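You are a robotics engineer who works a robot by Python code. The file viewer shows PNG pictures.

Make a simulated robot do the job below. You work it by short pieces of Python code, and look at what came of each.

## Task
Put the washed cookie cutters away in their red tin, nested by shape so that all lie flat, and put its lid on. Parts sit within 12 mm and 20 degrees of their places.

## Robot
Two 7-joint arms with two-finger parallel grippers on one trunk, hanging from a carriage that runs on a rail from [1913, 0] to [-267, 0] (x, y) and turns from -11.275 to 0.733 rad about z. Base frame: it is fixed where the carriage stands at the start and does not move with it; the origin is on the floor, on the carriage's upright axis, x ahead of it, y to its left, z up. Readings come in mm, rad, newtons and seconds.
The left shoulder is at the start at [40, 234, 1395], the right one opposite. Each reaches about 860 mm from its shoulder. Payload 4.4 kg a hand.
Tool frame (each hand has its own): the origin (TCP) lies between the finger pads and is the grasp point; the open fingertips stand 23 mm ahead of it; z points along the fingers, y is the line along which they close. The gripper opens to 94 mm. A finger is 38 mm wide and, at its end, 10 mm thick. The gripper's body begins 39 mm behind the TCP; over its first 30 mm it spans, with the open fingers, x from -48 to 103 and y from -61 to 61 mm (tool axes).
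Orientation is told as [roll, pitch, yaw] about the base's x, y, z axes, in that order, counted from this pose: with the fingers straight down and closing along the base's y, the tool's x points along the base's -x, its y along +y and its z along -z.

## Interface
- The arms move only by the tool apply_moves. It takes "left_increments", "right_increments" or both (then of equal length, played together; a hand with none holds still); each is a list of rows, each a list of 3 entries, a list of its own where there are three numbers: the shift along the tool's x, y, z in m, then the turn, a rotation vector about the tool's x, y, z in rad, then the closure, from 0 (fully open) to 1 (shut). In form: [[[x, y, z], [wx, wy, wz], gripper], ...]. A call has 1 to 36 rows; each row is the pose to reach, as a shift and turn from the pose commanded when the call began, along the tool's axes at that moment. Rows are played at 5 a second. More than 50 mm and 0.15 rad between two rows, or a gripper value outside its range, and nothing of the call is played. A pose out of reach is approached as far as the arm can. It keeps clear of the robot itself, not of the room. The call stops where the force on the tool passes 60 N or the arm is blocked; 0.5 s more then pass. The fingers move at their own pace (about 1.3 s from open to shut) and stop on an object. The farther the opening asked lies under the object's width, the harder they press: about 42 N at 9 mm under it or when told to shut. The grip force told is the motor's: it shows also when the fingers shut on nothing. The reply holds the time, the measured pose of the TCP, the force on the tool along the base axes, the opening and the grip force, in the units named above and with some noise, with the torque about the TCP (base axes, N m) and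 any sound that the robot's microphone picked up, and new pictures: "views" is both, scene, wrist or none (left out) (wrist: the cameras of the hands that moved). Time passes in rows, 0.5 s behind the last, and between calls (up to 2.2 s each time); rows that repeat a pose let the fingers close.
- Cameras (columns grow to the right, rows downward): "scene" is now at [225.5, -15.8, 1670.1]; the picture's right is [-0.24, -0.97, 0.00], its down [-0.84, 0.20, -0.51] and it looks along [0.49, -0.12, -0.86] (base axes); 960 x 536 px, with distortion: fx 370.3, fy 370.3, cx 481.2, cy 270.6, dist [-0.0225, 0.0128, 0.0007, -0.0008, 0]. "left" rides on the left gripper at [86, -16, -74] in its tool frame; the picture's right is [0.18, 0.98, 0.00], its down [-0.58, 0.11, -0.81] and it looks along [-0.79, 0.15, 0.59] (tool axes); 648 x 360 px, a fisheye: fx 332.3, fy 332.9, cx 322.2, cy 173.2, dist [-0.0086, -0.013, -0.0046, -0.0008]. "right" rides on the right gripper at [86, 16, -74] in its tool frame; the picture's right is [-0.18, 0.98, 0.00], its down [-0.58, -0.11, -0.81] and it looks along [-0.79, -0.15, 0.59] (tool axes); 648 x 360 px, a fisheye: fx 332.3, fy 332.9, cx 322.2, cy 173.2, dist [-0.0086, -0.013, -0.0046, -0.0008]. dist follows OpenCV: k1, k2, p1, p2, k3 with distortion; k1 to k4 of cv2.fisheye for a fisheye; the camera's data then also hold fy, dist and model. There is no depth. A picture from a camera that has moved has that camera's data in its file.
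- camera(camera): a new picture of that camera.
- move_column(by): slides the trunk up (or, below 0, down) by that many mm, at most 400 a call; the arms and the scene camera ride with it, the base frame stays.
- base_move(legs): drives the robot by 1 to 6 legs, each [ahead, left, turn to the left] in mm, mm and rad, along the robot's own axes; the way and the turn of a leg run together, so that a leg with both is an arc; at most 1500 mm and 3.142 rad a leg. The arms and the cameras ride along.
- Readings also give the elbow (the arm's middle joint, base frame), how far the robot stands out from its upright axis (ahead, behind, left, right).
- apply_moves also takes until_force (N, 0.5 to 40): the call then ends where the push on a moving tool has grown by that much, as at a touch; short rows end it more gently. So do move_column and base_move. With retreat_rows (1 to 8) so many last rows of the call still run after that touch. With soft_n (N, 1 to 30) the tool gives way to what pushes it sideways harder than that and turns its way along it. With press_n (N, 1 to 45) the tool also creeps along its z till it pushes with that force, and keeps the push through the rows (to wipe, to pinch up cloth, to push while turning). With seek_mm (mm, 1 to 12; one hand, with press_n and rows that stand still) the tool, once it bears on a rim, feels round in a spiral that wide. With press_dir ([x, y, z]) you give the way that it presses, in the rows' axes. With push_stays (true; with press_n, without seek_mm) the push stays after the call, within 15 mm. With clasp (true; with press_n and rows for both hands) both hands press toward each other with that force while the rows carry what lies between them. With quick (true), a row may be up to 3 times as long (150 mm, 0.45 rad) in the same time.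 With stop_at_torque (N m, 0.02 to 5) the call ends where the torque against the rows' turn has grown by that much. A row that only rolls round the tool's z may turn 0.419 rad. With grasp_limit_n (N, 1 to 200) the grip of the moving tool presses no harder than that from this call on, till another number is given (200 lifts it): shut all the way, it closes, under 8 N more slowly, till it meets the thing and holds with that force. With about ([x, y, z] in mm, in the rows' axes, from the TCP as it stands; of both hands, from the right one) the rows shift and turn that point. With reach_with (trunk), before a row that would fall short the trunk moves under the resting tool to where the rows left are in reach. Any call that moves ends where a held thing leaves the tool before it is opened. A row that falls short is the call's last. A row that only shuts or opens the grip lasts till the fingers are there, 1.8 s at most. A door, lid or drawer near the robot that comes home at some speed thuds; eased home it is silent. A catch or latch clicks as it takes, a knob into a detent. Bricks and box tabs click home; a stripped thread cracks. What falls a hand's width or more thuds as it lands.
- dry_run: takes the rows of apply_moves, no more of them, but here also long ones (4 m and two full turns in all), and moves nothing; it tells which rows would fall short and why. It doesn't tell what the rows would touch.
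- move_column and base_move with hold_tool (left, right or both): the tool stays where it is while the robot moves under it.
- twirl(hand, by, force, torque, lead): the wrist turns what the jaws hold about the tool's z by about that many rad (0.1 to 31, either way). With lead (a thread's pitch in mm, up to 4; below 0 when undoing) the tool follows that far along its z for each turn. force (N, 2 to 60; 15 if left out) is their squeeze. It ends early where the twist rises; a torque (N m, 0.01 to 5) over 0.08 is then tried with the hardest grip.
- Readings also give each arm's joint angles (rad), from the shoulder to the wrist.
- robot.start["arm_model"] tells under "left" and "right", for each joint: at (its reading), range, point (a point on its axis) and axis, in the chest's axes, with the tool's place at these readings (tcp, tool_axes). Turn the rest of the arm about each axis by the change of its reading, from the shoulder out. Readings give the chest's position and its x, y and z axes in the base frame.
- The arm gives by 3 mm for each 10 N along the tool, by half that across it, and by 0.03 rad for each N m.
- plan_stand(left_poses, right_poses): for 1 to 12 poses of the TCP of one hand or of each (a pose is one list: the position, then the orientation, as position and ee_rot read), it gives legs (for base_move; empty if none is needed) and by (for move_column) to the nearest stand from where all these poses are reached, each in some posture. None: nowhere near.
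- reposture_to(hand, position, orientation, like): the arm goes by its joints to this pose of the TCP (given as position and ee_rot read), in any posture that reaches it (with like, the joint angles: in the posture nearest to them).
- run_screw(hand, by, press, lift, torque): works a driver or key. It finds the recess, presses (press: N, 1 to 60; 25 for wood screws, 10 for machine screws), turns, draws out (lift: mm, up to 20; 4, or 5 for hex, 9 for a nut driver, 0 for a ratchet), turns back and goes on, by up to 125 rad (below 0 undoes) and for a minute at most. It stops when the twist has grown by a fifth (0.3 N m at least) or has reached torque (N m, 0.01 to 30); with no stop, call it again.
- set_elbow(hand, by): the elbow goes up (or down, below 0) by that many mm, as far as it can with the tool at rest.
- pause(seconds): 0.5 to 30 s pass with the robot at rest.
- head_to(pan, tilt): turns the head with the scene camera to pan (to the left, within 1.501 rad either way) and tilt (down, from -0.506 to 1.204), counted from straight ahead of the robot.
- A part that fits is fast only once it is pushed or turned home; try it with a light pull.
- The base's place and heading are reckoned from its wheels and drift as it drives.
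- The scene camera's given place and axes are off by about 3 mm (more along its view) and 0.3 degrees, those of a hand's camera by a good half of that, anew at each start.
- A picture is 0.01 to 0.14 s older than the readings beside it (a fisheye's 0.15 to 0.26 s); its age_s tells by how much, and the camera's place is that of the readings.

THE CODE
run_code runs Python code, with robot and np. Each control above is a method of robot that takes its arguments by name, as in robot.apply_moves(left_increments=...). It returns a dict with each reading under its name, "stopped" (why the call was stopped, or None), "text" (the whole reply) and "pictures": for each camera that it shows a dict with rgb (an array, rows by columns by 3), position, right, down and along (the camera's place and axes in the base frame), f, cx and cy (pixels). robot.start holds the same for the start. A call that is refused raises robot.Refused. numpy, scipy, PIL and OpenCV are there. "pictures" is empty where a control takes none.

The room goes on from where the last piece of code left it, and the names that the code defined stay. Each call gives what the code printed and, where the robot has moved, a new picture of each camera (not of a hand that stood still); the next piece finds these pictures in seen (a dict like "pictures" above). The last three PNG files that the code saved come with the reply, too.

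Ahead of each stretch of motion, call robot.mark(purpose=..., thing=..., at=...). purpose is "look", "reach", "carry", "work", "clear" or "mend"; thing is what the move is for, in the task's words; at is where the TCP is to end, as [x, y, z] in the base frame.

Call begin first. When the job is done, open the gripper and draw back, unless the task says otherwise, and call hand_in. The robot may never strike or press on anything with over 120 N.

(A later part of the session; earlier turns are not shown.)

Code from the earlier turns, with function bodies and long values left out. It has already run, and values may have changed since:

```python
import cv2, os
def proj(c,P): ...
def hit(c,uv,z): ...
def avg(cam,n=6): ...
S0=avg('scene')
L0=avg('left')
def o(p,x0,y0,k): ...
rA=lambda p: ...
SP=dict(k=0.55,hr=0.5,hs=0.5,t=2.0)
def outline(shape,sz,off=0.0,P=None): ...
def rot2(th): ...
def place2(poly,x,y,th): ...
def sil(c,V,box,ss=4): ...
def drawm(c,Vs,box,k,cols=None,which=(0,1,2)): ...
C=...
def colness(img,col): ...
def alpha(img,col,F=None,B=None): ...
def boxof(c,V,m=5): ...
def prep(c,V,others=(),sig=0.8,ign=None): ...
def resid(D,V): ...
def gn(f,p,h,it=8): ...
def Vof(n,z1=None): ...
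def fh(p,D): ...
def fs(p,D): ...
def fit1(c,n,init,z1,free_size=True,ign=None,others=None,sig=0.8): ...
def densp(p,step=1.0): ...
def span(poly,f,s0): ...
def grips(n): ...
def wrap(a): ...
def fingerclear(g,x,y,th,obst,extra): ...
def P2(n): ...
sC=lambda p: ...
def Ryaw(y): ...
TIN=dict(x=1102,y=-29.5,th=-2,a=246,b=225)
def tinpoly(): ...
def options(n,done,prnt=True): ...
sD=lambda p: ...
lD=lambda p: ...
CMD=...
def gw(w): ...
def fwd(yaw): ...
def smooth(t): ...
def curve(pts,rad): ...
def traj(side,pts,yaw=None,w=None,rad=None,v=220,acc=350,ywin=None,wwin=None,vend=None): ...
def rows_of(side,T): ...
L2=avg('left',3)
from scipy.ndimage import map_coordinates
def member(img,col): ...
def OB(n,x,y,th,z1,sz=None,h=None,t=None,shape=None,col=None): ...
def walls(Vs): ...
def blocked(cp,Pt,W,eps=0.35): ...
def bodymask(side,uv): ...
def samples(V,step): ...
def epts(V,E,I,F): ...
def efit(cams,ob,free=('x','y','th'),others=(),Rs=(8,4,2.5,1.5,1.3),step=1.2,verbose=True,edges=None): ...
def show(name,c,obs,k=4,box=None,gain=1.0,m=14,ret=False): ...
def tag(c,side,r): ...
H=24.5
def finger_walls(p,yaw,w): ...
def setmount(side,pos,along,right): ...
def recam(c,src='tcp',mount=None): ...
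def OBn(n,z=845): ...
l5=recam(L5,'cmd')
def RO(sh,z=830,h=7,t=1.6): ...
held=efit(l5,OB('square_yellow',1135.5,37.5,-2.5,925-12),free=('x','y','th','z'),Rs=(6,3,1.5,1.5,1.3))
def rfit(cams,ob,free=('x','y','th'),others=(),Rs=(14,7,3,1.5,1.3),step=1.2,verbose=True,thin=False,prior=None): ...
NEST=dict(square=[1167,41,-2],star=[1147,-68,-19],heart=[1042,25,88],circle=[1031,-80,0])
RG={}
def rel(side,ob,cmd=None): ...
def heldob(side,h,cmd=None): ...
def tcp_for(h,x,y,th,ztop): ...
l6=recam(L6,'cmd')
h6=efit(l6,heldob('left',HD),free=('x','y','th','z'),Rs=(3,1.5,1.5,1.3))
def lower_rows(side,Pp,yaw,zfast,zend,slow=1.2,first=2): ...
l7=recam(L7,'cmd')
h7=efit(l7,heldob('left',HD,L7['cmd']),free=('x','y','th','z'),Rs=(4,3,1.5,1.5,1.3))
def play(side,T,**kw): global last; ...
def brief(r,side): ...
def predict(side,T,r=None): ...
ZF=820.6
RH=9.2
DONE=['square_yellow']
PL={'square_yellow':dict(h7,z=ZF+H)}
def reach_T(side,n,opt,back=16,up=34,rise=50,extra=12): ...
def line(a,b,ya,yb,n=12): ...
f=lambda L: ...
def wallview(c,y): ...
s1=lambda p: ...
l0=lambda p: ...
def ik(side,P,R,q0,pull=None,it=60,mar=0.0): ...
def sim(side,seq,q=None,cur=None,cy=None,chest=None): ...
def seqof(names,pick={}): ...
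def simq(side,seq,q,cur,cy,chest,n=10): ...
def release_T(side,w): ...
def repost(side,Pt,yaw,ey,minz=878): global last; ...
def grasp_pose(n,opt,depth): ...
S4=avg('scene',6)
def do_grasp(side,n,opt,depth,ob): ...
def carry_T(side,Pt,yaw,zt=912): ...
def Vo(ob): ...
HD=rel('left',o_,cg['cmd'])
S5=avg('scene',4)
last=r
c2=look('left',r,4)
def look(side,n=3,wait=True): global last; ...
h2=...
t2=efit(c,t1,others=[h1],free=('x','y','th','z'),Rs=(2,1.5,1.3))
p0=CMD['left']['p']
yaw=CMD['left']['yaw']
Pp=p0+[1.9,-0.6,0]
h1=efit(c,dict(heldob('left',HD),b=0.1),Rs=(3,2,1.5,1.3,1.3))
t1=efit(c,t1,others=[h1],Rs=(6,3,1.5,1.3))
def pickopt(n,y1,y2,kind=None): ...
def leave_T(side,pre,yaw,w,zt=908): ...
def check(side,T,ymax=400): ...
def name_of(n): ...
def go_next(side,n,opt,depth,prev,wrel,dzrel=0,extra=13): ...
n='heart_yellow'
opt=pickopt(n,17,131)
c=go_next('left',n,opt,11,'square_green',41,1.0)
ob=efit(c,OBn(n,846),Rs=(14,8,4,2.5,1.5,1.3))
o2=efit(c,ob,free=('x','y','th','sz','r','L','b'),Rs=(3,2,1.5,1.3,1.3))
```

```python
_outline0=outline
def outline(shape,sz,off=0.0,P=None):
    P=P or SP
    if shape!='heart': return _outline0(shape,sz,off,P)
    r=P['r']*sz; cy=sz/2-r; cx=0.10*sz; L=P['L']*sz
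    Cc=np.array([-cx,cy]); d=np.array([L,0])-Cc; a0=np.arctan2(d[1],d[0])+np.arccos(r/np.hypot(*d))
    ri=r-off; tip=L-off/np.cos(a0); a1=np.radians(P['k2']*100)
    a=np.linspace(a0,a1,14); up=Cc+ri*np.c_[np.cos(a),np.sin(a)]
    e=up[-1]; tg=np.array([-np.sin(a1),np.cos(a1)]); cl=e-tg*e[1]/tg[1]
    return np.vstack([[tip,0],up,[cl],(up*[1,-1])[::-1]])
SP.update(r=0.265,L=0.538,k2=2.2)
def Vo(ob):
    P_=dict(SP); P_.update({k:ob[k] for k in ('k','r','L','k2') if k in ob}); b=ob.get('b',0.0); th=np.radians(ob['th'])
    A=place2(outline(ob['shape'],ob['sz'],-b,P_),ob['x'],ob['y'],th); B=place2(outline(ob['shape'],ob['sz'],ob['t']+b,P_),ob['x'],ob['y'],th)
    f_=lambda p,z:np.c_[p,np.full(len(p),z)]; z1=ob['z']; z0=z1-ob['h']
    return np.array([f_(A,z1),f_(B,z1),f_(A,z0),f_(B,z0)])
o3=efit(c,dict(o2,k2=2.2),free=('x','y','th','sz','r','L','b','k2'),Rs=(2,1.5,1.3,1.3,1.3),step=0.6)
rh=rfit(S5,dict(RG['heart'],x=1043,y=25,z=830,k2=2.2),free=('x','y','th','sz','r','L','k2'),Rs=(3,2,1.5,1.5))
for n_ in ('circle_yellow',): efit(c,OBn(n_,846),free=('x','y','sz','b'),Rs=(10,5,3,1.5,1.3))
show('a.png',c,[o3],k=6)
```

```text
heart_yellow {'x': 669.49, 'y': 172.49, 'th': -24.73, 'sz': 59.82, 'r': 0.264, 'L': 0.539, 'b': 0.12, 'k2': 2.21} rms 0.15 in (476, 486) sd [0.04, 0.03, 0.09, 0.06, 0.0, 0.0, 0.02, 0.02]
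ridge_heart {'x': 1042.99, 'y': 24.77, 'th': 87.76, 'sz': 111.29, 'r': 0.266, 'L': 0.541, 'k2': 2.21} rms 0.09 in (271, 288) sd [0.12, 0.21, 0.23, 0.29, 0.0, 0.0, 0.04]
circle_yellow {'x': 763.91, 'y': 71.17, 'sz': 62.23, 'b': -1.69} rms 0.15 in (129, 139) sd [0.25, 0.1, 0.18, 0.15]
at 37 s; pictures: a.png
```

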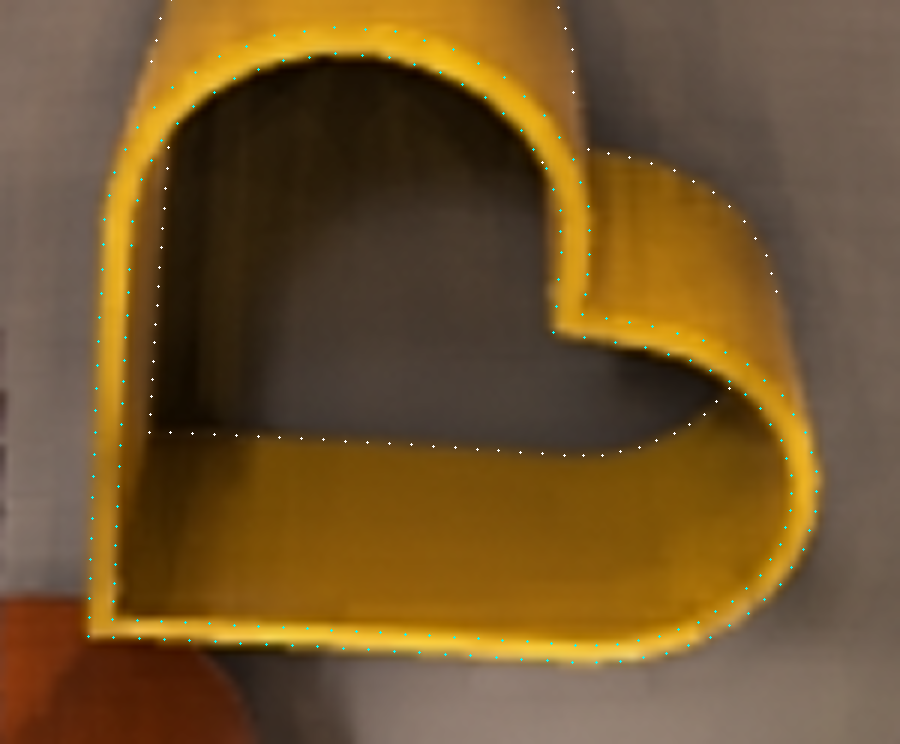

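```python
SP.update(r=0.265,L=0.539,k2=2.21)
from scipy.spatial import cKDTree
C['heart_yellow'][1]=60
for n_,init in dict(heart_red=[492.1,-7.2,96.9,93],heart_orange=[761.9,161.5,65.9,76],heart_yellow=[675.1,169.2,-26.2,59],heart_green=[578.7,-88.6,178.3,42]).items():
    p,e=fit1(S0,n_,init,846); print(n_,p.round(1))
o_=efit(recam(L2,'cmd'),OB('heart_red',487,-5.5,96.6,845.5,sz=93),free=('x','y','th','sz','b'),Rs=(5,3,1.5,1.3,1.3))
o_=efit(recam(L0,'tcp'),OB('heart_orange',755,163,66,845.5,sz=76),free=('x','y','th','sz','b'),Rs=(5,3,1.5,1.3,1.3))
def gap(shape,sz_in,sz_out,t_out,dx=0,dy=0,dth=0):
    A=densp(place2(outline(shape,sz_in),dx,dy,np.radians(dth)),.3); B=densp(outline(shape,sz_out,t_out),.3)
    from matplotlib.path import Path
    d=cKDTree(B).query(A)[0].min(); return d if Path(B).contains_points(A).all() else -d
def gap(shape,sz_in,sz_out,t_out,dx=0,dy=0,dth=0):
    A=densp(place2(outline(shape,sz_in),dx,dy,np.radians(dth)),.4); B=outline(shape,sz_out,t_out).astype(np.float32)
    return min(cv2.pointPolygonTest(B,(float(a),float(b)),True) for a,b in A)
for a,b,t in ((43,60,1.6),(60,77,1.6),(77,94,1.6),(94,112,2.4)):
    print(a,b,[(dx,round(gap('heart',a,b,t,dx),2)) for dx in (0,.5,1,1.5,2,2.5)])
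for a,b,t in ((23.8,32.6,1.6),(50.2,59,1.6),(59,69.7,2.4)): print('star',round(gap('star',a,b,t),2))
```

```text
heart_red [492.4  -7.3  97.1  92.5]
heart_orange [762.4 161.7  66.1  75.9]
heart_yellow [675.8 169.2 -25.6  57.3]
heart_green [579.3 -88.6 177.9  41. ]
heart_red {'x': 484.71, 'y': -5.55, 'th': 97.17, 'sz': 92.31, 'b': -0.85} rms 0.2 in (281, 395) sd [0.07, 0.08, 0.18, 0.14, 0.05]
Traceback (most recent call last):
  File "code45", line 8, in <module>
    o_=efit(recam(L0,'tcp'),OB('heart_orange',755,163,66,845.5,sz=76),free=('x','y','th','sz','b'),Rs=(5,3,1.5,1.3,1.3))
  File "code19", line 84, in efit
    w0=np.concatenate([o_[6] for o_ in OBS]); q=np.array([ob[k] for k in free],float); h=np.array([hh[k] for k in free])
ValueError: need at least one array to concatenate
at 37 s; pictures: none, as the robot has not moved
```

```python
def gap(shape,sz_in,sz_out,t_out,dx=0,dy=0,dth=0):
    A=densp(place2(outline(shape,sz_in),dx,dy,np.radians(dth)),.4); B=outline(shape,sz_out,t_out).astype(np.float32)
    return min(cv2.pointPolygonTest(B,(float(a),float(b)),True) for a,b in A)
for a,b,t in ((43,60,1.6),(60,77,1.6),(77,94,1.6),(94,112,2.4)):
    print(a,b,[(dx,round(gap('heart',a,b,t,dx),2)) for dx in (0,.5,1,1.5,2,2.5)])
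for a,b,t in ((23.8,32.6,1.6),(50.2,59,1.6),(59,69.7,2.4)): print('star',round(gap('star',a,b,t),2))
for n_,w in zip(['heart_red','heart_orange','heart_yellow','heart_green'],[93.6,76.8,60,43]): C[n_][1]=w
SP['b']=0.1
RG['heart']=dict(rh,x=rh['x']-4.5,y=rh['y']+2.6,z=ZF+RH,sz=112.1,t=2.4,h=RH); NEST['heart']=[RG['heart'][k] for k in ('x','y','th')]
C[n][2:5]=[o3['x'],o3['y'],o3['th']]; opt=pickopt(n,17,131)
ZT=845.6
r=do_grasp('left',n,opt,11,o3)
cg=look('left',wait=False); hg=efit(cg,dict(o3,sz=60,z=845.6),free=('x','y','th','z'),Rs=(6,3,1.5,1.5,1.3)); HD=rel('left',hg); print(HD['d'],HD['dz'],HD['th'])
show('a.png',cg,[hg],k=5)
```

```text
43 60 [(0, 1.57), (0.5, 1.94), (1, 2.32), (1.5, 2.7), (2, 3.08), (2.5, 2.95)]
60 77 [(0, 1.57), (0.5, 1.94), (1, 2.32), (1.5, 2.7), (2, 3.08), (2.5, 2.95)]
77 94 [(0, 1.57), (0.5, 1.94), (1, 2.32), (1.5, 2.7), (2, 3.08), (2.5, 2.95)]
94 112 [(0, 0.95), (0.5, 1.33), (1, 1.71), (1.5, 2.09), (2, 2.46), (2.5, 2.52)]
star 2.96
star 2.96
star 3.14
heart_yellow sl w 52.3 pick 18 15.8 place 131 15.5
t=39.5 left p=[673.8, 176.7, 857.7] rot=[-0.001, -0.004, 0.322] F=[-0.3, 0.7, 0.1] w=50.9 gf=12.1 el=[393.8, 275.7, 1156.3] q=[-0.97, 0.12, -0.27, 2.19, -0.17, -1.22, 0.64] chz=1393.0
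   cmd [673.2 178.  857.6] 18.4 rows 5
heart_yellow {'x': 668.89, 'y': 173.06, 'th': -24.77, 'z': 845.34} rms 0.25 in (238, 266) sd [0.08, 0.04, 0.12, 0.11]
[-5.64326397 -3.32745466] -12.26375046189753 -43.14160404974913
at 40 s; pictures: scene, left, a.png
```

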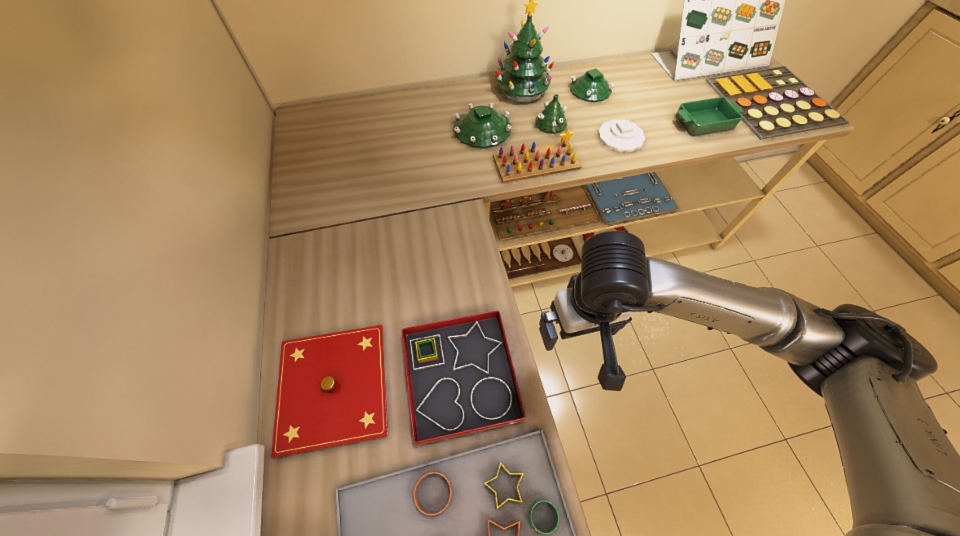

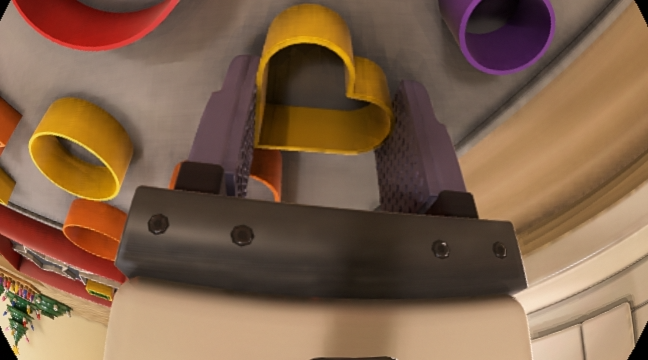

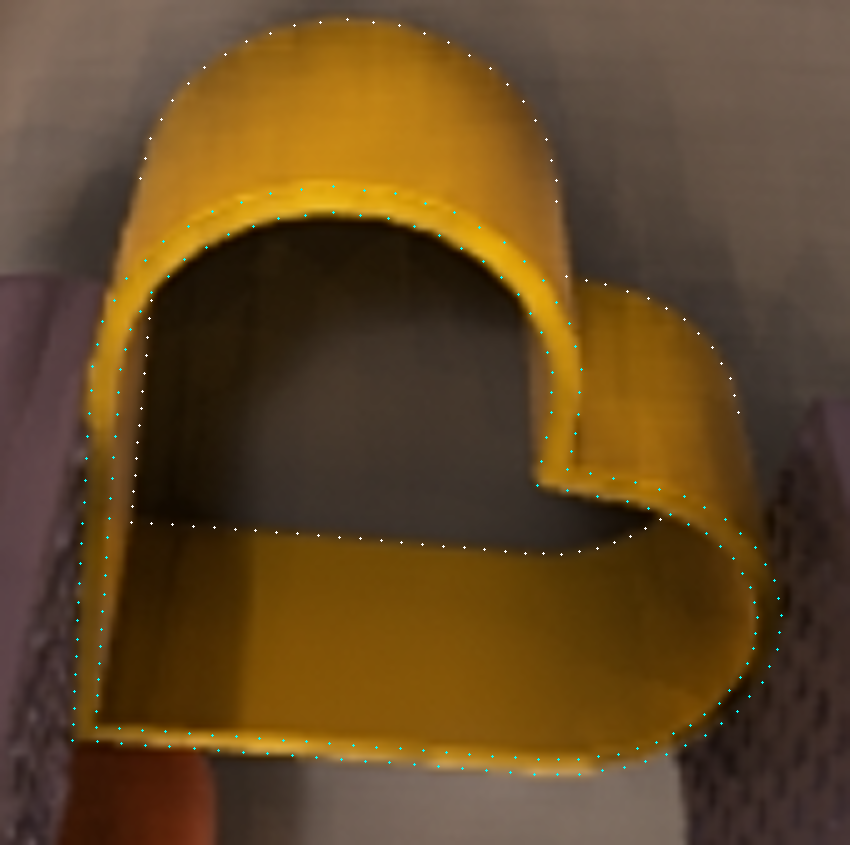

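```python
OFFS=dict(heart_red=2.3,heart_orange=4.5,heart_yellow=6.7,heart_green=8.9)
def slot(n,rg=None):
    rg=rg or RG[C[n][0]]; xy=np.array([rg['x'],rg['y']])+OFFS.get(n,0)*fwd(rg['th'])[:2]; return xy[0],xy[1],rg['th']
def carry(side,n,opt,bottom,ymax=400):
    x,y,th=slot(n); sh=C[n][0]
    if sh=='circle': HD['th']=0; th=opt[4]
    else:
        per=dict(square=90,star=72,heart=360)[sh]; th=th+per*round((opt[4]+HD['th']-th)/per)
    Pp,yaw=tcp_for(HD,x,y,th,bottom+H); T=carry_T(side,Pp,yaw); check(side,T,ymax)
    robot.mark(purpose='carry',thing=name_of(n),at=[round(Pp[0]),round(Pp[1]),round(ZF+H-HD['dz'])])
    play(side,T); return look(side,4)
c=carry('left',n,opt,838)
hh=efit(c,heldob('left',HD),free=('x','y','th','z'),Rs=(3,2,1.5,1.3,1.3)); print({k:v for k,v in rel('left',hh).items() if k!='ob'})
rg=rfit(c,RG['heart'],others=[hh],free=('x','y','th')); rg2=rfit(c,rg,others=[hh],free=('x','y','th','z'),Rs=(3,1.5,1.3))
show('a.png',c,[hh,rg2],k=4)
```

```text
pred [-0.01 -0.4  -0.13  1.58 -0.4  -1.62  2.4 ] elbow [ 385.  273. 1166.] err 0.0 | every row is in reach
t=45.4 left p=[1032.2, 35.3, 874.8] rot=[0.0, -0.002, 2.279] F=[-0.3, 0.2, 0.0] w=50.9 gf=12.3 el=[730.0, 155.2, 1032.4] q=[0.04, -0.18, -0.36, 1.58, -0.15, -1.69, 2.65] chz=1393.2
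   cmd [1032.5   36.1  874.8] 130.9 rows 22
heart_yellow {'x': 1038.97, 'y': 33.83, 'th': 87.74, 'z': 862.88} rms 0.27 in (214, 266) sd [0.06, 0.06, 0.12, 0.1]
{'d': array([-5.96025319, -3.34162994]), 'th': -43.16761062310428, 'dz': np.float64(-11.884953354172694)}
ridge_heart {'x': 1034.91, 'y': 28.82, 'th': 90.83} rms 0.27 in (118, 165) sd [0.1, 0.08, 0.2]
ridge_heart {'x': 1036.34, 'y': 27.8, 'th': 88.66, 'z': 831.24} rms 0.27 in (155, 163) sd [0.11, 0.08, 0.16, 0.13]
at 46 s; pictures: scene, left, a.png
```

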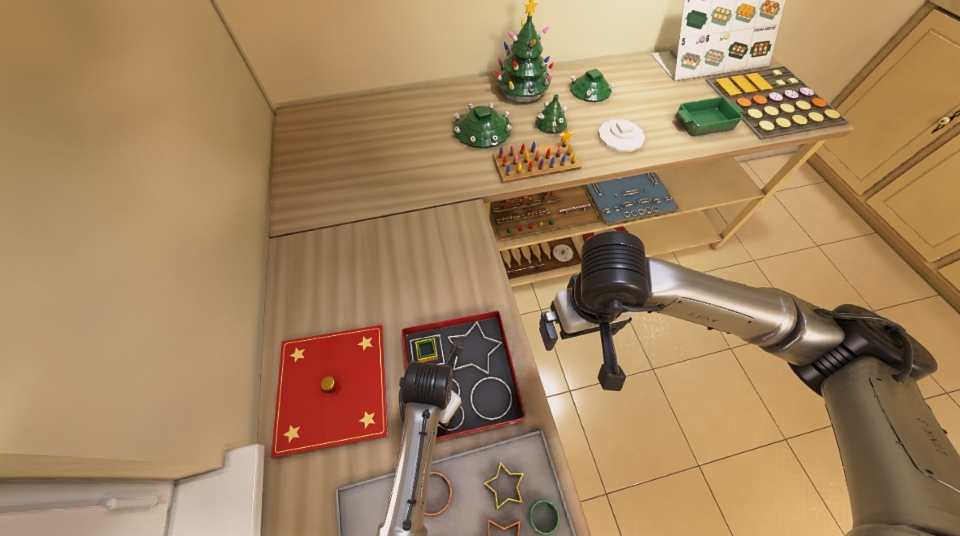

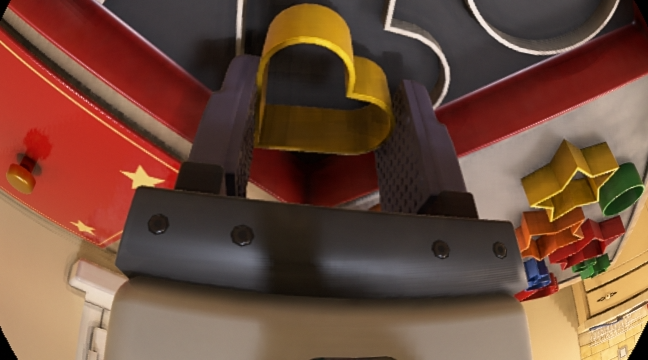

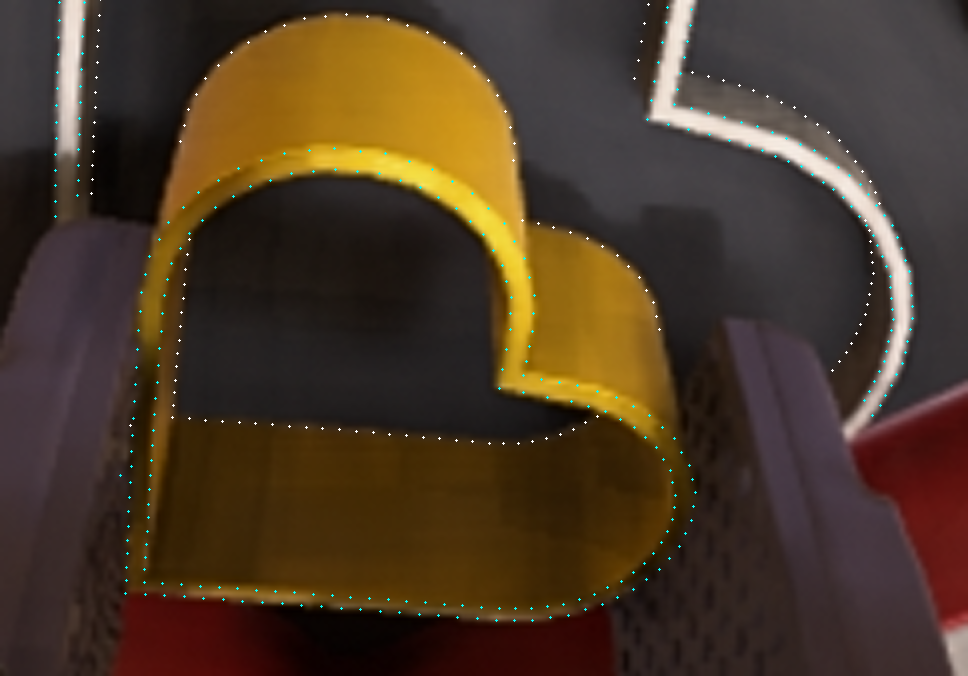

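```python
TM={}
for k,init in dict(star=(1150.1,-68.6,69.7),circle=(1031.2,-79.8,90),square=(1168.6,39.4,72.8),heart=(1043,24.8,112)).items():
    TM[k]=rfit([S4],dict(RG[k],x=init[0],y=init[1],sz=init[2],z=ZF+RH,t=2.4,b=0),free=('x','y','th','sz'),Rs=(2,1.5,1.5))
TM['star']['sz']=69.7; TM['square']['sz']=72.9
TC=np.array([1100,-20.])
def tinobs(q):
    out={}
    for k,o_ in TM.items():
        xy=rot2(np.radians(q[2]))@(np.array([o_['x'],o_['y']])-TC)+TC+q[:2]; out[k]=dict(o_,x=xy[0],y=xy[1],th=o_['th']+q[2],z=ZF+RH+q[3])
    return out
def pts5(V,E,I,F): return epts(np.concatenate([V,(V[:1]+V[1:2])/2]),E,I,F)
def tinwalls(q):
    a,b=TIN['a']/2+2,TIN['b']/2+2; p=place2(np.array([[a,b],[-a,b],[-a,-b],[a,-b]]),TIN['x'],TIN['y'],np.radians(TIN['th']))
    return np.c_[p,np.roll(p,-1,0),np.full(4,800),np.full(4,853)]
def tinfit(c,q0,others=(),Rs=(12,6,3,2,1.5),freez=True,verbose=True):
    A=cv2.GaussianBlur(c['rgb'].astype(np.float32).min(2),(0,0),0.8); cp=c['position']; q=np.array(q0,float)
    W=np.vstack([walls([Vo(o_) for o_ in others]),c['fw'],tinwalls(q)]); h=np.array([.1,.1,.05,.1])
    for R_ in Rs:
        OBS=[]
        for k,ob in tinobs(q).items():
            V=Vo(ob); I,F=samples(V,1.5); E=np.full(len(I),4); pt,tg=pts5(V,E,I,F); nr=np.c_[tg[:,1],-tg[:,0],0*F]; nr/=np.linalg.norm(nr,axis=1)[:,None]
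            uv=proj(c,pt); tv=proj(c,pt+tg*1e-3)-uv; nv=np.c_[tv[:,1],-tv[:,0]]; nv/=np.linalg.norm(nv,axis=1)[:,None]
            hw=np.abs(((proj(c,pt+nr*1.2)-uv)*nv).sum(1))
            ok=(uv[:,0]>20)&(uv[:,0]<628)&(uv[:,1]>4)&(uv[:,1]<355)&~blocked(cp,pt+nr*2,W)&~blocked(cp,pt-nr*2,W)&~bodymask(c['side'],uv)
            if not ok.any(): continue
            I,F,uv,nv,hw=I[ok],F[ok],uv[ok],nv[ok],np.maximum(hw[ok],1.2)
            ts=np.arange(-R_,R_+.01,.25)
            def at(d): g=uv[:,None]+(ts[None]+d[:,None])[...,None]*nv[:,None]; return map_coordinates(A,[g[...,1],g[...,0]],order=3,mode='nearest')
            G=np.sqrt(np.maximum(at(hw-.7)-at(hw+.7),0)*np.maximum(at(-hw+.7)-at(-hw-.7),0))
            j=G.argmax(1); gm=G.max(1); good=(j>0)&(j<len(ts)-1)&(gm>6); j=np.clip(j,1,len(ts)-2); a_=np.arange(len(j))
            dd=.5*(G[a_,j-1]-G[a_,j+1])/np.minimum(G[a_,j-1]-2*G[a_,j]+G[a_,j+1],-1e-9); off=ts[j]+.25*np.clip(dd,-1,1)
            OBS.append((k,I[good],F[good],(uv+off[:,None]*nv)[good],nv[good],np.minimum(gm[good]/25,1),len(good)))
        def f(q):
            T_=tinobs(q); return np.concatenate([((proj(c,pts5(Vo(T_[k]),np.full(len(I),4),I,F)[0])-m)*nv).sum(1) for k,I,F,m,nv,w,_ in OBS])
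        w0=np.concatenate([o_[5] for o_ in OBS]); pr=np.array([.02,.02,.6/.25,.6/1.0 if freez and R_<7 else 100])**2*h**2
        for it in range(6):
            r_=f(q); J=np.array([f(q+e)-r_ for e in np.diag(h)]).T; w=w0/(1+(r_/max(.4,R_/2/(1+it/2)))**2)
            Hs=(J*w[:,None]).T@J+np.diag(pr); q=q+np.linalg.solve(Hs,-(J*w[:,None]).T@r_-pr*(q-q0)/h)*h
    r_=f(q)
    if verbose: print('tin',q.round(2),'rms',round(float(np.sqrt((w*r_**2).sum()/w.sum())),2),'in',int((np.abs(r_)<.7).sum()),{o_[0]:o_[6] for o_ in OBS},'sd',(np.sqrt(np.diag(np.linalg.inv(Hs)))*h*.6).round(2))
    return q
QT={'left':np.array([-4.5,2.5,0,0])}
for nm,cc,oth in (('L5',l5,[held]),('L6',l6,[h6]),('L7',l7,[h7]),('green hover',c2,[h2,t2])): tinfit(cc,QT['left'],oth)
qt=tinfit(c,QT['left'],[hh]); TO=tinobs(qt); print(slot(n,TO['heart']),hh['x'],hh['y'],hh['th'])
show('a.png',c,[hh,TO['heart'],TO['circle']],box=(200,0,648,170))
```

```text
ridge_star {'x': 1150.12, 'y': -68.55, 'th': -20.2, 'sz': 69.12} rms 0.12 in (359, 370) sd [0.11, 0.11, 0.12, 0.15]
ridge_circle {'x': 1031.25, 'y': -79.78, 'sz': 90.03} rms 0.07 in (240, 240) sd [0.12, 0.12, 0.17]
ridge_square {'x': 1168.57, 'y': 39.37, 'th': -2.12, 'sz': 72.06} rms 0.13 in (244, 244) sd [0.14, 0.13, 0.29, 0.2]
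ridge_heart {'x': 1043.19, 'y': 24.9, 'th': 87.77, 'sz': 111.48} rms 0.07 in (290, 290) sd [0.11, 0.11, 0.22, 0.19]
tin [-3.35  2.4   0.08  0.01] rms 0.1 in 278 {'star': 184, 'square': 129} sd [0.1  0.1  0.03 0.14]
tin [-3.95  1.57  0.02 -0.59] rms 0.13 in 233 {'star': 184, 'square': 82} sd [0.08 0.1  0.03 0.11]
tin [-5.2   1.97  0.02 -0.43] rms 0.14 in 198 {'star': 149, 'square': 77} sd [0.1  0.12 0.04 0.12]
tin [-4.74  2.74 -0.27  2.2 ] rms 0.29 in 180 {'star': 174, 'square': 60} sd [0.07 0.06 0.04 0.08]
tin [-5.97  2.51  0.18  2.43] rms 0.19 in 132 {'circle': 77, 'heart': 62} sd [0.07 0.12 0.08 0.1 ]
(np.float64(1037.3162937401962), np.float64(33.924822872700965), np.float64(87.94946124984766)) 1038.9659243839142 33.83281756221737 87.73886541936668
at 46 s; pictures: a.png
```

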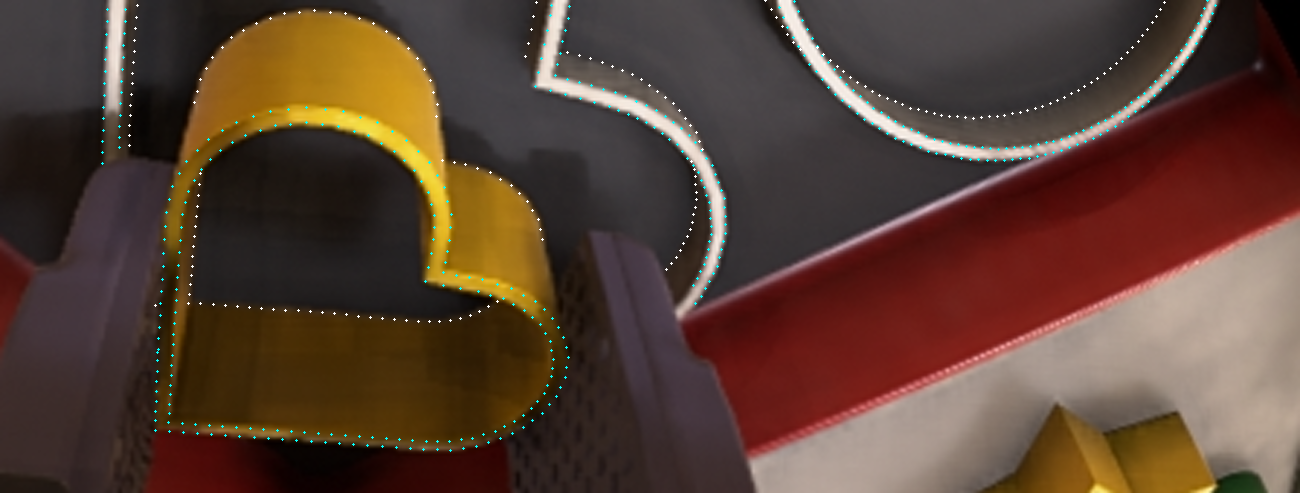

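```python
def lower(side,hh,x,y,th,zfloor,margin=3.5,over=3.5,force=2.5):
    h_=rel(side,hh)
    if hh['shape']=='circle': th=hh['th']
    else:
        per=dict(square=90,star=72,heart=360)[hh['shape']]; th=th+per*round((hh['th']-th)/per)
    Pp,yaw=tcp_for(h_,x,y,th,zfloor+H); print('shift',(Pp-CMD[side]['p']).round(1),'turn',round(yaw-CMD[side]['yaw'],2),'expect z',round(Pp[2],1))
    return play(side,lower_rows(side,Pp,yaw,Pp[2]+margin,Pp[2]-over,slow=1.3),until_force=force)
HD=rel('left',hh)
r=lower('left',hh,1037.0,34.1,87.9,ZF+1.2)
c=look('left',wait=False)
hh=efit(c,heldob('left',HD),free=('x','y','th','z'),Rs=(3,2,1.5,1.3,1.3)); print(hh['z']-H-ZF)
qt=tinfit(c,np.r_[qt[:3],hh['z']-H-ZF],[hh]); TO=tinobs(qt); print(np.round(slot(n,TO['heart']),2))
show('a.png',c,[hh,TO['heart'],TO['circle']],box=(200,0,648,170))
```

```text
shift [ -2.    0.2 -16.6] turn 0.16 expect z 858.2
t=48.3 left p=[1030.8, 35.7, 856.7] rot=[0.0, -0.003, 2.288] F=[-0.7, 0.3, 0.5] w=50.9 gf=12.3 el=[728.3, 155.7, 1028.8] q=[0.04, -0.18, -0.35, 1.53, -0.16, -1.63, 2.65] chz=1393.2
   >> stopped in row 9 (left hand): the force on the tool changed by as much as was asked; the commanded pose now lies on the row's line, as far along as the tool got
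   cmd [1030.6   36.4  856.7] 131.1 rows 9
heart_yellow {'x': 1036.84, 'y': 34.3, 'th': 87.82, 'z': 844.61} rms 0.22 in (224, 266) sd [0.06, 0.06, 0.12, 0.11]
-0.4905905418416978
tin [-7.17  1.84 -0.18  2.54] rms 0.26 in 137 {'circle': 76, 'square': 12, 'heart': 71} sd [0.06 0.09 0.06 0.07]
[1036.44   33.62   87.58]
at 48 s; pictures: scene, left, a.png
```

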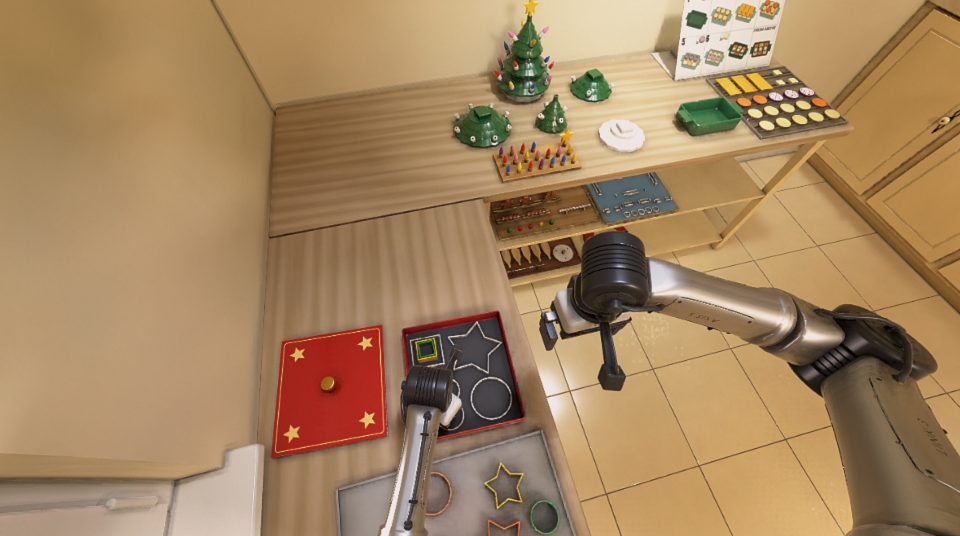

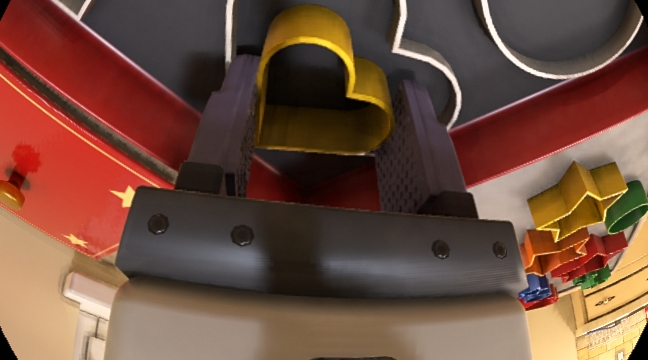

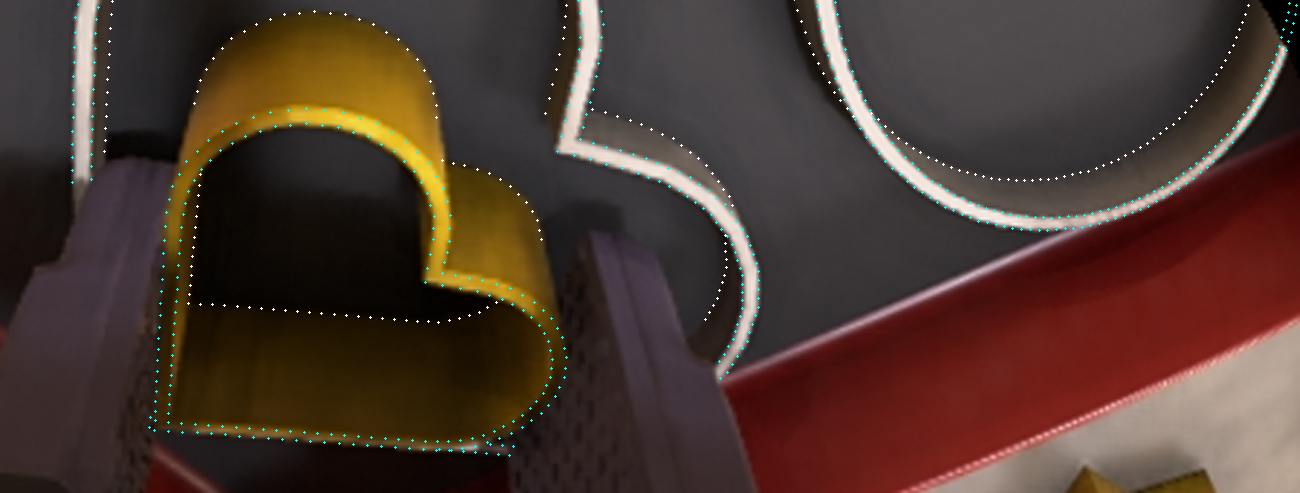

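```python
DONE.append(n); PL[n]=dict(hh,z=ZF+H)
prev=n; n='heart_orange'; options(n,DONE); opt=pickopt(n,23,45,'sl')
c=go_next('left',n,opt,11,prev,58); cpre=c
ob=efit(c,OBn(n,845.6),Rs=(14,8,4,2.5,1.5,1.3)); o2=efit(c,ob,free=('x','y','th','sz'),Rs=(3,2,1.5,1.3,1.3))
show('a.png',c,[o2],k=5)
SP_={} # places in the scene camera's frame
def scene_check(names,S_=None,pic=True):
    S_=S_ or avg('scene',8); out=[]
    for k in names:
        x,y,th=slot(k,TM[C[k][0]]); init=SP_.get(k) or OB(k,x,y,th,ZF+H)
        o_=rfit(S_,dict(init,sz=C[k][1]),Rs=(1.5,1.5,1.2,1.2),verbose=False,others=[v for m,v in SP_.items() if m!=k and False]); SP_[k]=o_; out.append(o_)
        print(k,'off its slot by',np.round([o_['x']-x,o_['y']-y],1),round(o_['th']-th,1),o_['nin'],round(o_['rms'],2))
    if pic: show('s.png',S_,out,k=9,box=(400,305,530,450))
    return S_
S6=scene_check(['heart_yellow','square_yellow'])
p,e=fit1(S6,'heart_yellow',[SP_['heart_yellow'][k] for k in ('x','y','th','sz')],ZF+H,free_size=False); print(p,slot('heart_yellow',TM['heart']))
```

```text
heart_orange tc w69 pick -24 (15) place -2 (8) | sl w67 pick 23 (8) place 45 (15) | sl w67 pick -71 (48) place -49 (8) | sl w67 pick 109 (48) place 131 (8)
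heart_orange sl w 67.0 pick 23 7.7 place 45 15.3
t=49.1 left p=[1029.5, 36.2, 856.6] rot=[0.002, -0.001, 2.288] F=[-2.6, -1.6, 1.6] w=57.6 gf=0.2 el=[726.9, 158.3, 1029.9] q=[0.04, -0.18, -0.35, 1.54, -0.16, -1.63, 2.65] chz=1393.2
   >> left_mean force: [-0.68, -0.61, 0.38]
   >> right_mean force: [-0.07, 0.15, -0.18]
   cmd [1030.6   36.4  856.7] 131.1 rows 1
pred [-0.31  0.67 -0.93  2.25  0.11 -1.53  1.47] elbow [ 606.  447. 1092.] err 0.0 | every row is in reach
Traceback (most recent call last):
  File "code50", line 4, in <module>
    c=go_next('left',n,opt,11,prev,58); cpre=c
  File "code43", line 17, in go_next
    T=leave_T(side,pre,yaw,min(94.2,opt[1]['w']+extra)); check(side,T)
                                                         ~~~~~^^^^^^^^
  File "code43", line 10, in check
    assert t.startswith('every row') and E[:,1].max()<ymax
           ^^^^^^^^^^^^^^^^^^^^^^^^^^^^^^^^^^^^^^^^^^^^^^^
AssertionError
at 49 s; pictures: scene, left
```

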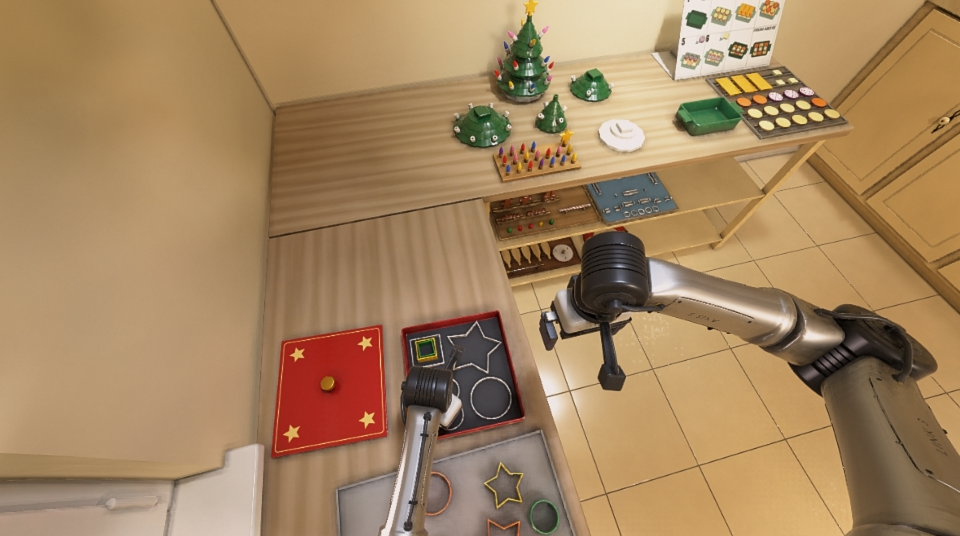

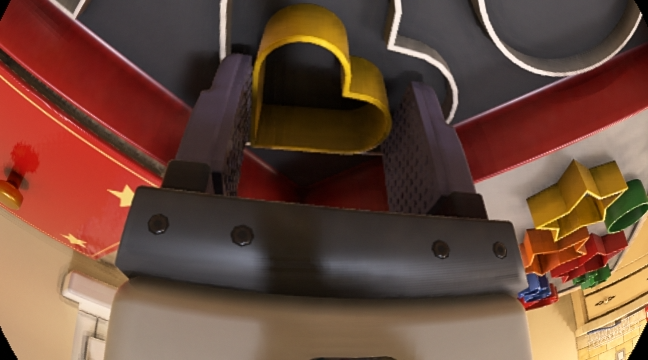

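```python
for y1,y2 in ((109,131),(156,178),(23,45)):
    o_=pickopt(n,y1,y2); G,yaw=grasp_pose(n,o_,9)
    if yaw<-100: yaw+=360
    T=leave_T('left',np.r_[G[:2],886],yaw,80); q,E,e=predict('left',T); print(yaw,q.round(2),E[E[:,1].argmax()].round(),robot.dry_run(left_increments=rows_of('left',T))['text'])
```

```text
heart_orange sl w 67.0 pick 109 48.2 place 131 8.3
109.04293149031648 [-0.71  0.3  -0.43  2.26 -0.07 -1.51  2.42] [ 468.  331. 1100.] every row is in reach
heart_orange tc w 69.4 pick 156 15.3 place 178 7.8
155.9451064230999 [-0.78 -0.   -0.21  2.26 -0.15 -1.49  2.88] [ 440.  227. 1105.] every row is in reach
heart_orange sl w 67.0 pick 23 7.7 place 45 15.3
22.847281355883354 [-0.31  0.67 -0.93  2.25  0.11 -1.53  1.47] [ 606.  447. 1092.] every row is in reach
at 49 s; pictures: scene
```

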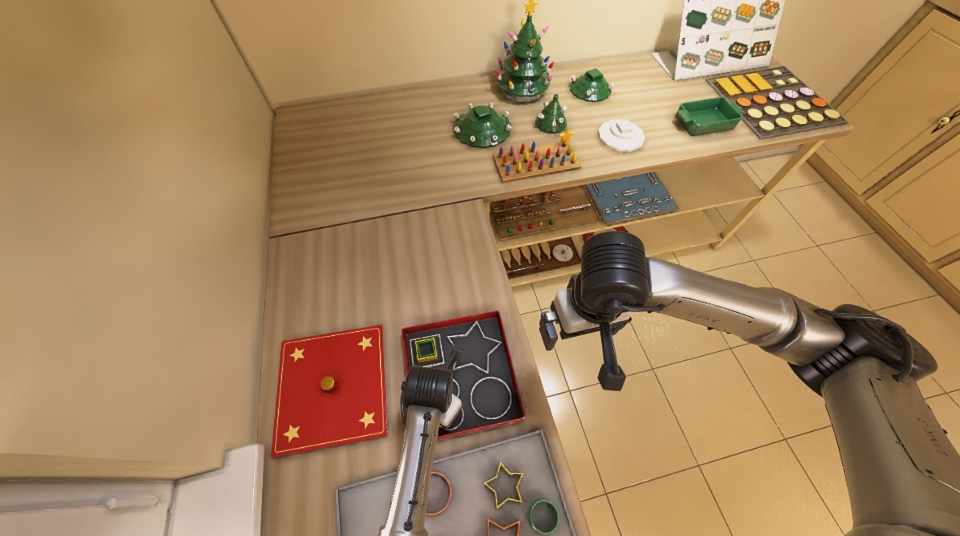

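```python
opt=pickopt(n,109,131)
c=go_next('left',n,opt,8,None,0); cpre=c
ob=efit(c,OBn(n,846),Rs=(14,8,4,2.5,1.5,1.3)); o2=efit(c,ob,free=('x','y','th','sz'),Rs=(3,2,1.5,1.3,1.3))
show('a.png',c,[o2],k=5)
SP_={} # places in the scene camera's frame
def scene_check(names,S_=None,pic=True):
    S_=S_ or avg('scene',8); out=[]
    for k in names:
        x,y,th=slot(k,TM[C[k][0]]); init=SP_.get(k) or OB(k,x,y,th,ZF+H)
        o_=rfit(S_,dict(init,sz=C[k][1]),Rs=(1.5,1.5,1.2,1.2),verbose=False); SP_[k]=o_; out.append(o_)
        print(k,'off its slot by',np.round([o_['x']-x,o_['y']-y],1),round(o_['th']-th,1),o_['nin'],round(o_['rms'],2))
    if pic: show('s.png',S_,out,k=8,box=(400,305,530,450))
    return S_
S6=scene_check(['heart_yellow','square_yellow'])
p,e=fit1(S6,'heart_yellow',[SP_['heart_yellow'][k] for k in ('x','y','th','sz')],ZF+H); print(p,slot('heart_yellow',TM['heart']))
```

```text
heart_orange sl w 67.0 pick 109 48.2 place 131 8.3
pred [-0.71  0.3  -0.43  2.26 -0.07 -1.51  2.42] elbow [ 468.  331. 1100.] err 0.0 | every row is in reach
t=53.1 left p=[747.4, 170.0, 884.9] rot=[0.0, 0.005, 1.904] F=[0.4, 0.2, 0.8] w=79.4 gf=0.0 el=[470.2, 334.5, 1101.9] q=[-0.72, 0.3, -0.43, 2.26, -0.07, -1.49, 2.43] chz=1393.6
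   cmd [747.7 170.5 886. ] 109.0 rows 14
heart_orange {'x': 753.71, 'y': 166.23, 'th': 65.22} rms 0.37 in (159, 288) sd [0.04, 0.06, 0.13]
heart_orange {'x': 753.45, 'y': 166.1, 'th': 65.19, 'sz': 77.74} rms 0.27 in (252, 287) sd [0.04, 0.05, 0.1, 0.07]
heart_yellow off its slot by [-0.5  0.2] 1.3 (108, 148) 0.31
square_yellow off its slot by [-0.   0.2] -2.1 (85, 148) 0.21
[1043.50316799   33.30673911   88.17748093   58.82004466] (np.float64(1043.4487809101513), np.float64(31.593776195874803), 87.76745302198951)
at 54 s; pictures: scene, left, a.png, s.png
```

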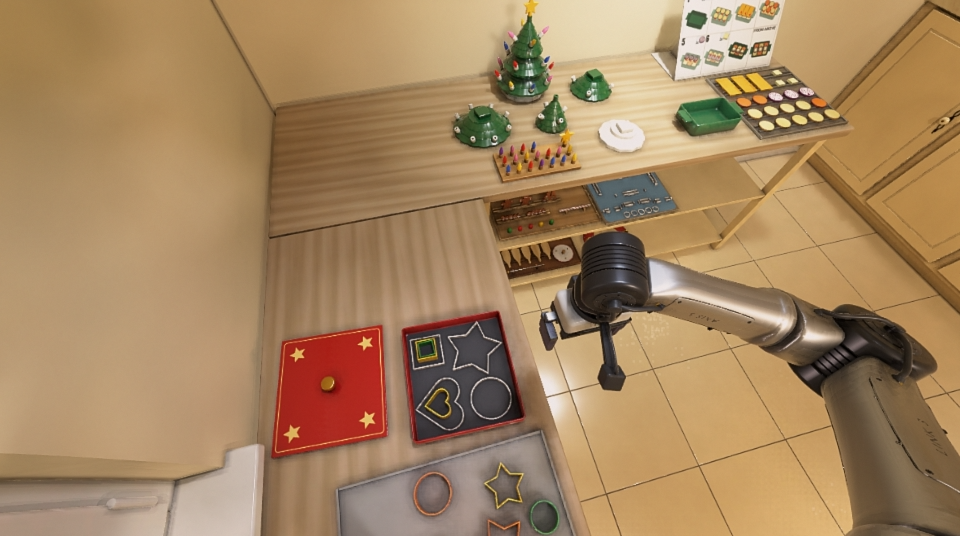

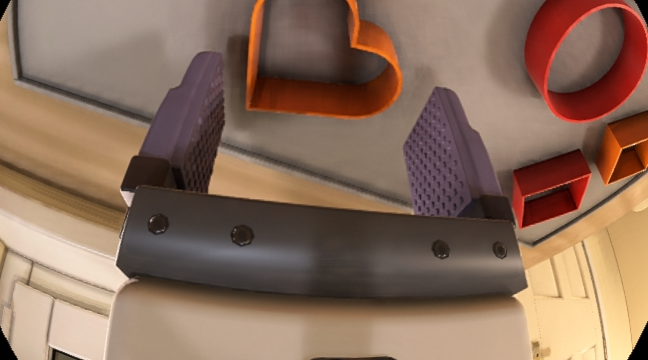

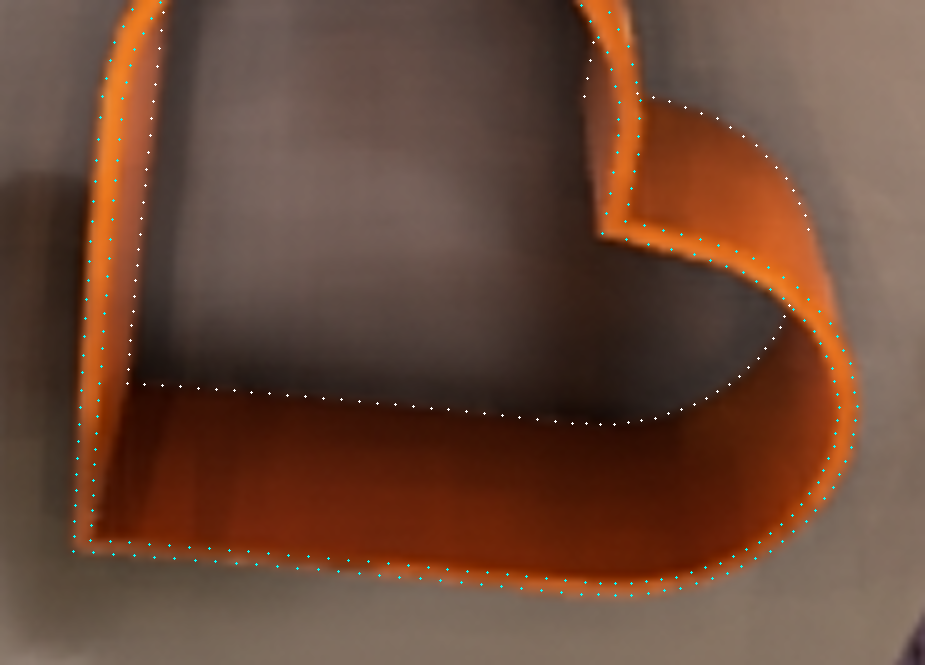

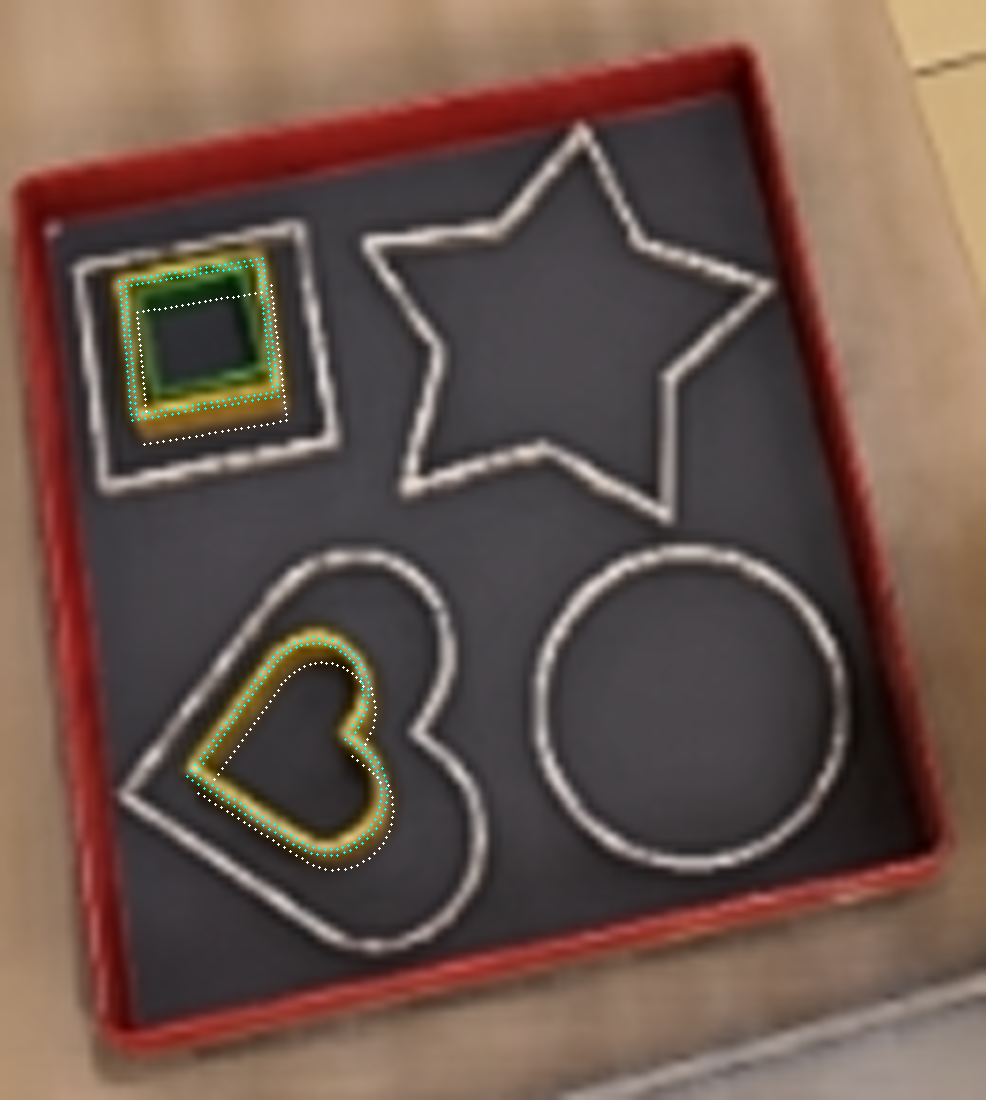

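```python
kk=1100/145
for z in (851,854):
    Q=np.array([hit(S6,o(p,400,305,kk),z) for p in [(18,183),(750,40),(950,868),(108,1055)]]); print(z,Q[:,:2].round(1).tolist(),Q.mean(0).round(1),np.linalg.norm(Q-np.roll(Q,1,0),axis=1).round(1))
r=do_grasp('left',n,opt,8,o2)
cg=look('left',wait=False); hg=efit(cg,dict(o2,sz=76.8),free=('x','y','th','z'),Rs=(6,3,1.5,1.5,1.3)); HD=rel('left',hg); print(HD['d'],HD['dz'],HD['th'],'model w',opt[1]['w'])
show('a.png',cg,[hg],k=4)
```

```text
851 [[1229.0, 84.9], [1220.8, -148.2], [967.5, -135.7], [977.1, 95.8]] [1098.6  -25.8  851. ] [252.2 233.3 253.6 231.7]
854 [[1227.7, 84.5], [1219.5, -147.8], [967.2, -135.2], [976.7, 95.4]] [1097.7  -25.8  854. ] [251.3 232.5 252.6 230.8]
t=56.3 left p=[745.4, 172.0, 859.9] rot=[0.002, 0.0, 1.889] F=[0.7, 0.1, -0.2] w=65.6 gf=12.6 el=[471.2, 332.3, 1101.1] q=[-0.71, 0.29, -0.42, 2.17, -0.06, -1.42, 2.41] chz=1393.6
   cmd [746.4 170.8 860.6] 108.3 rows 4
heart_orange {'x': 753.75, 'y': 163.58, 'th': 65.45, 'z': 847.47} rms 0.28 in (224, 324) sd [0.03, 0.06, 0.09, 0.09]
[-9.20708692 -4.69187604] -13.12775182786595 -42.83749485524322 model w 66.95514363599
at 56 s; pictures: scene, left, a.png
```

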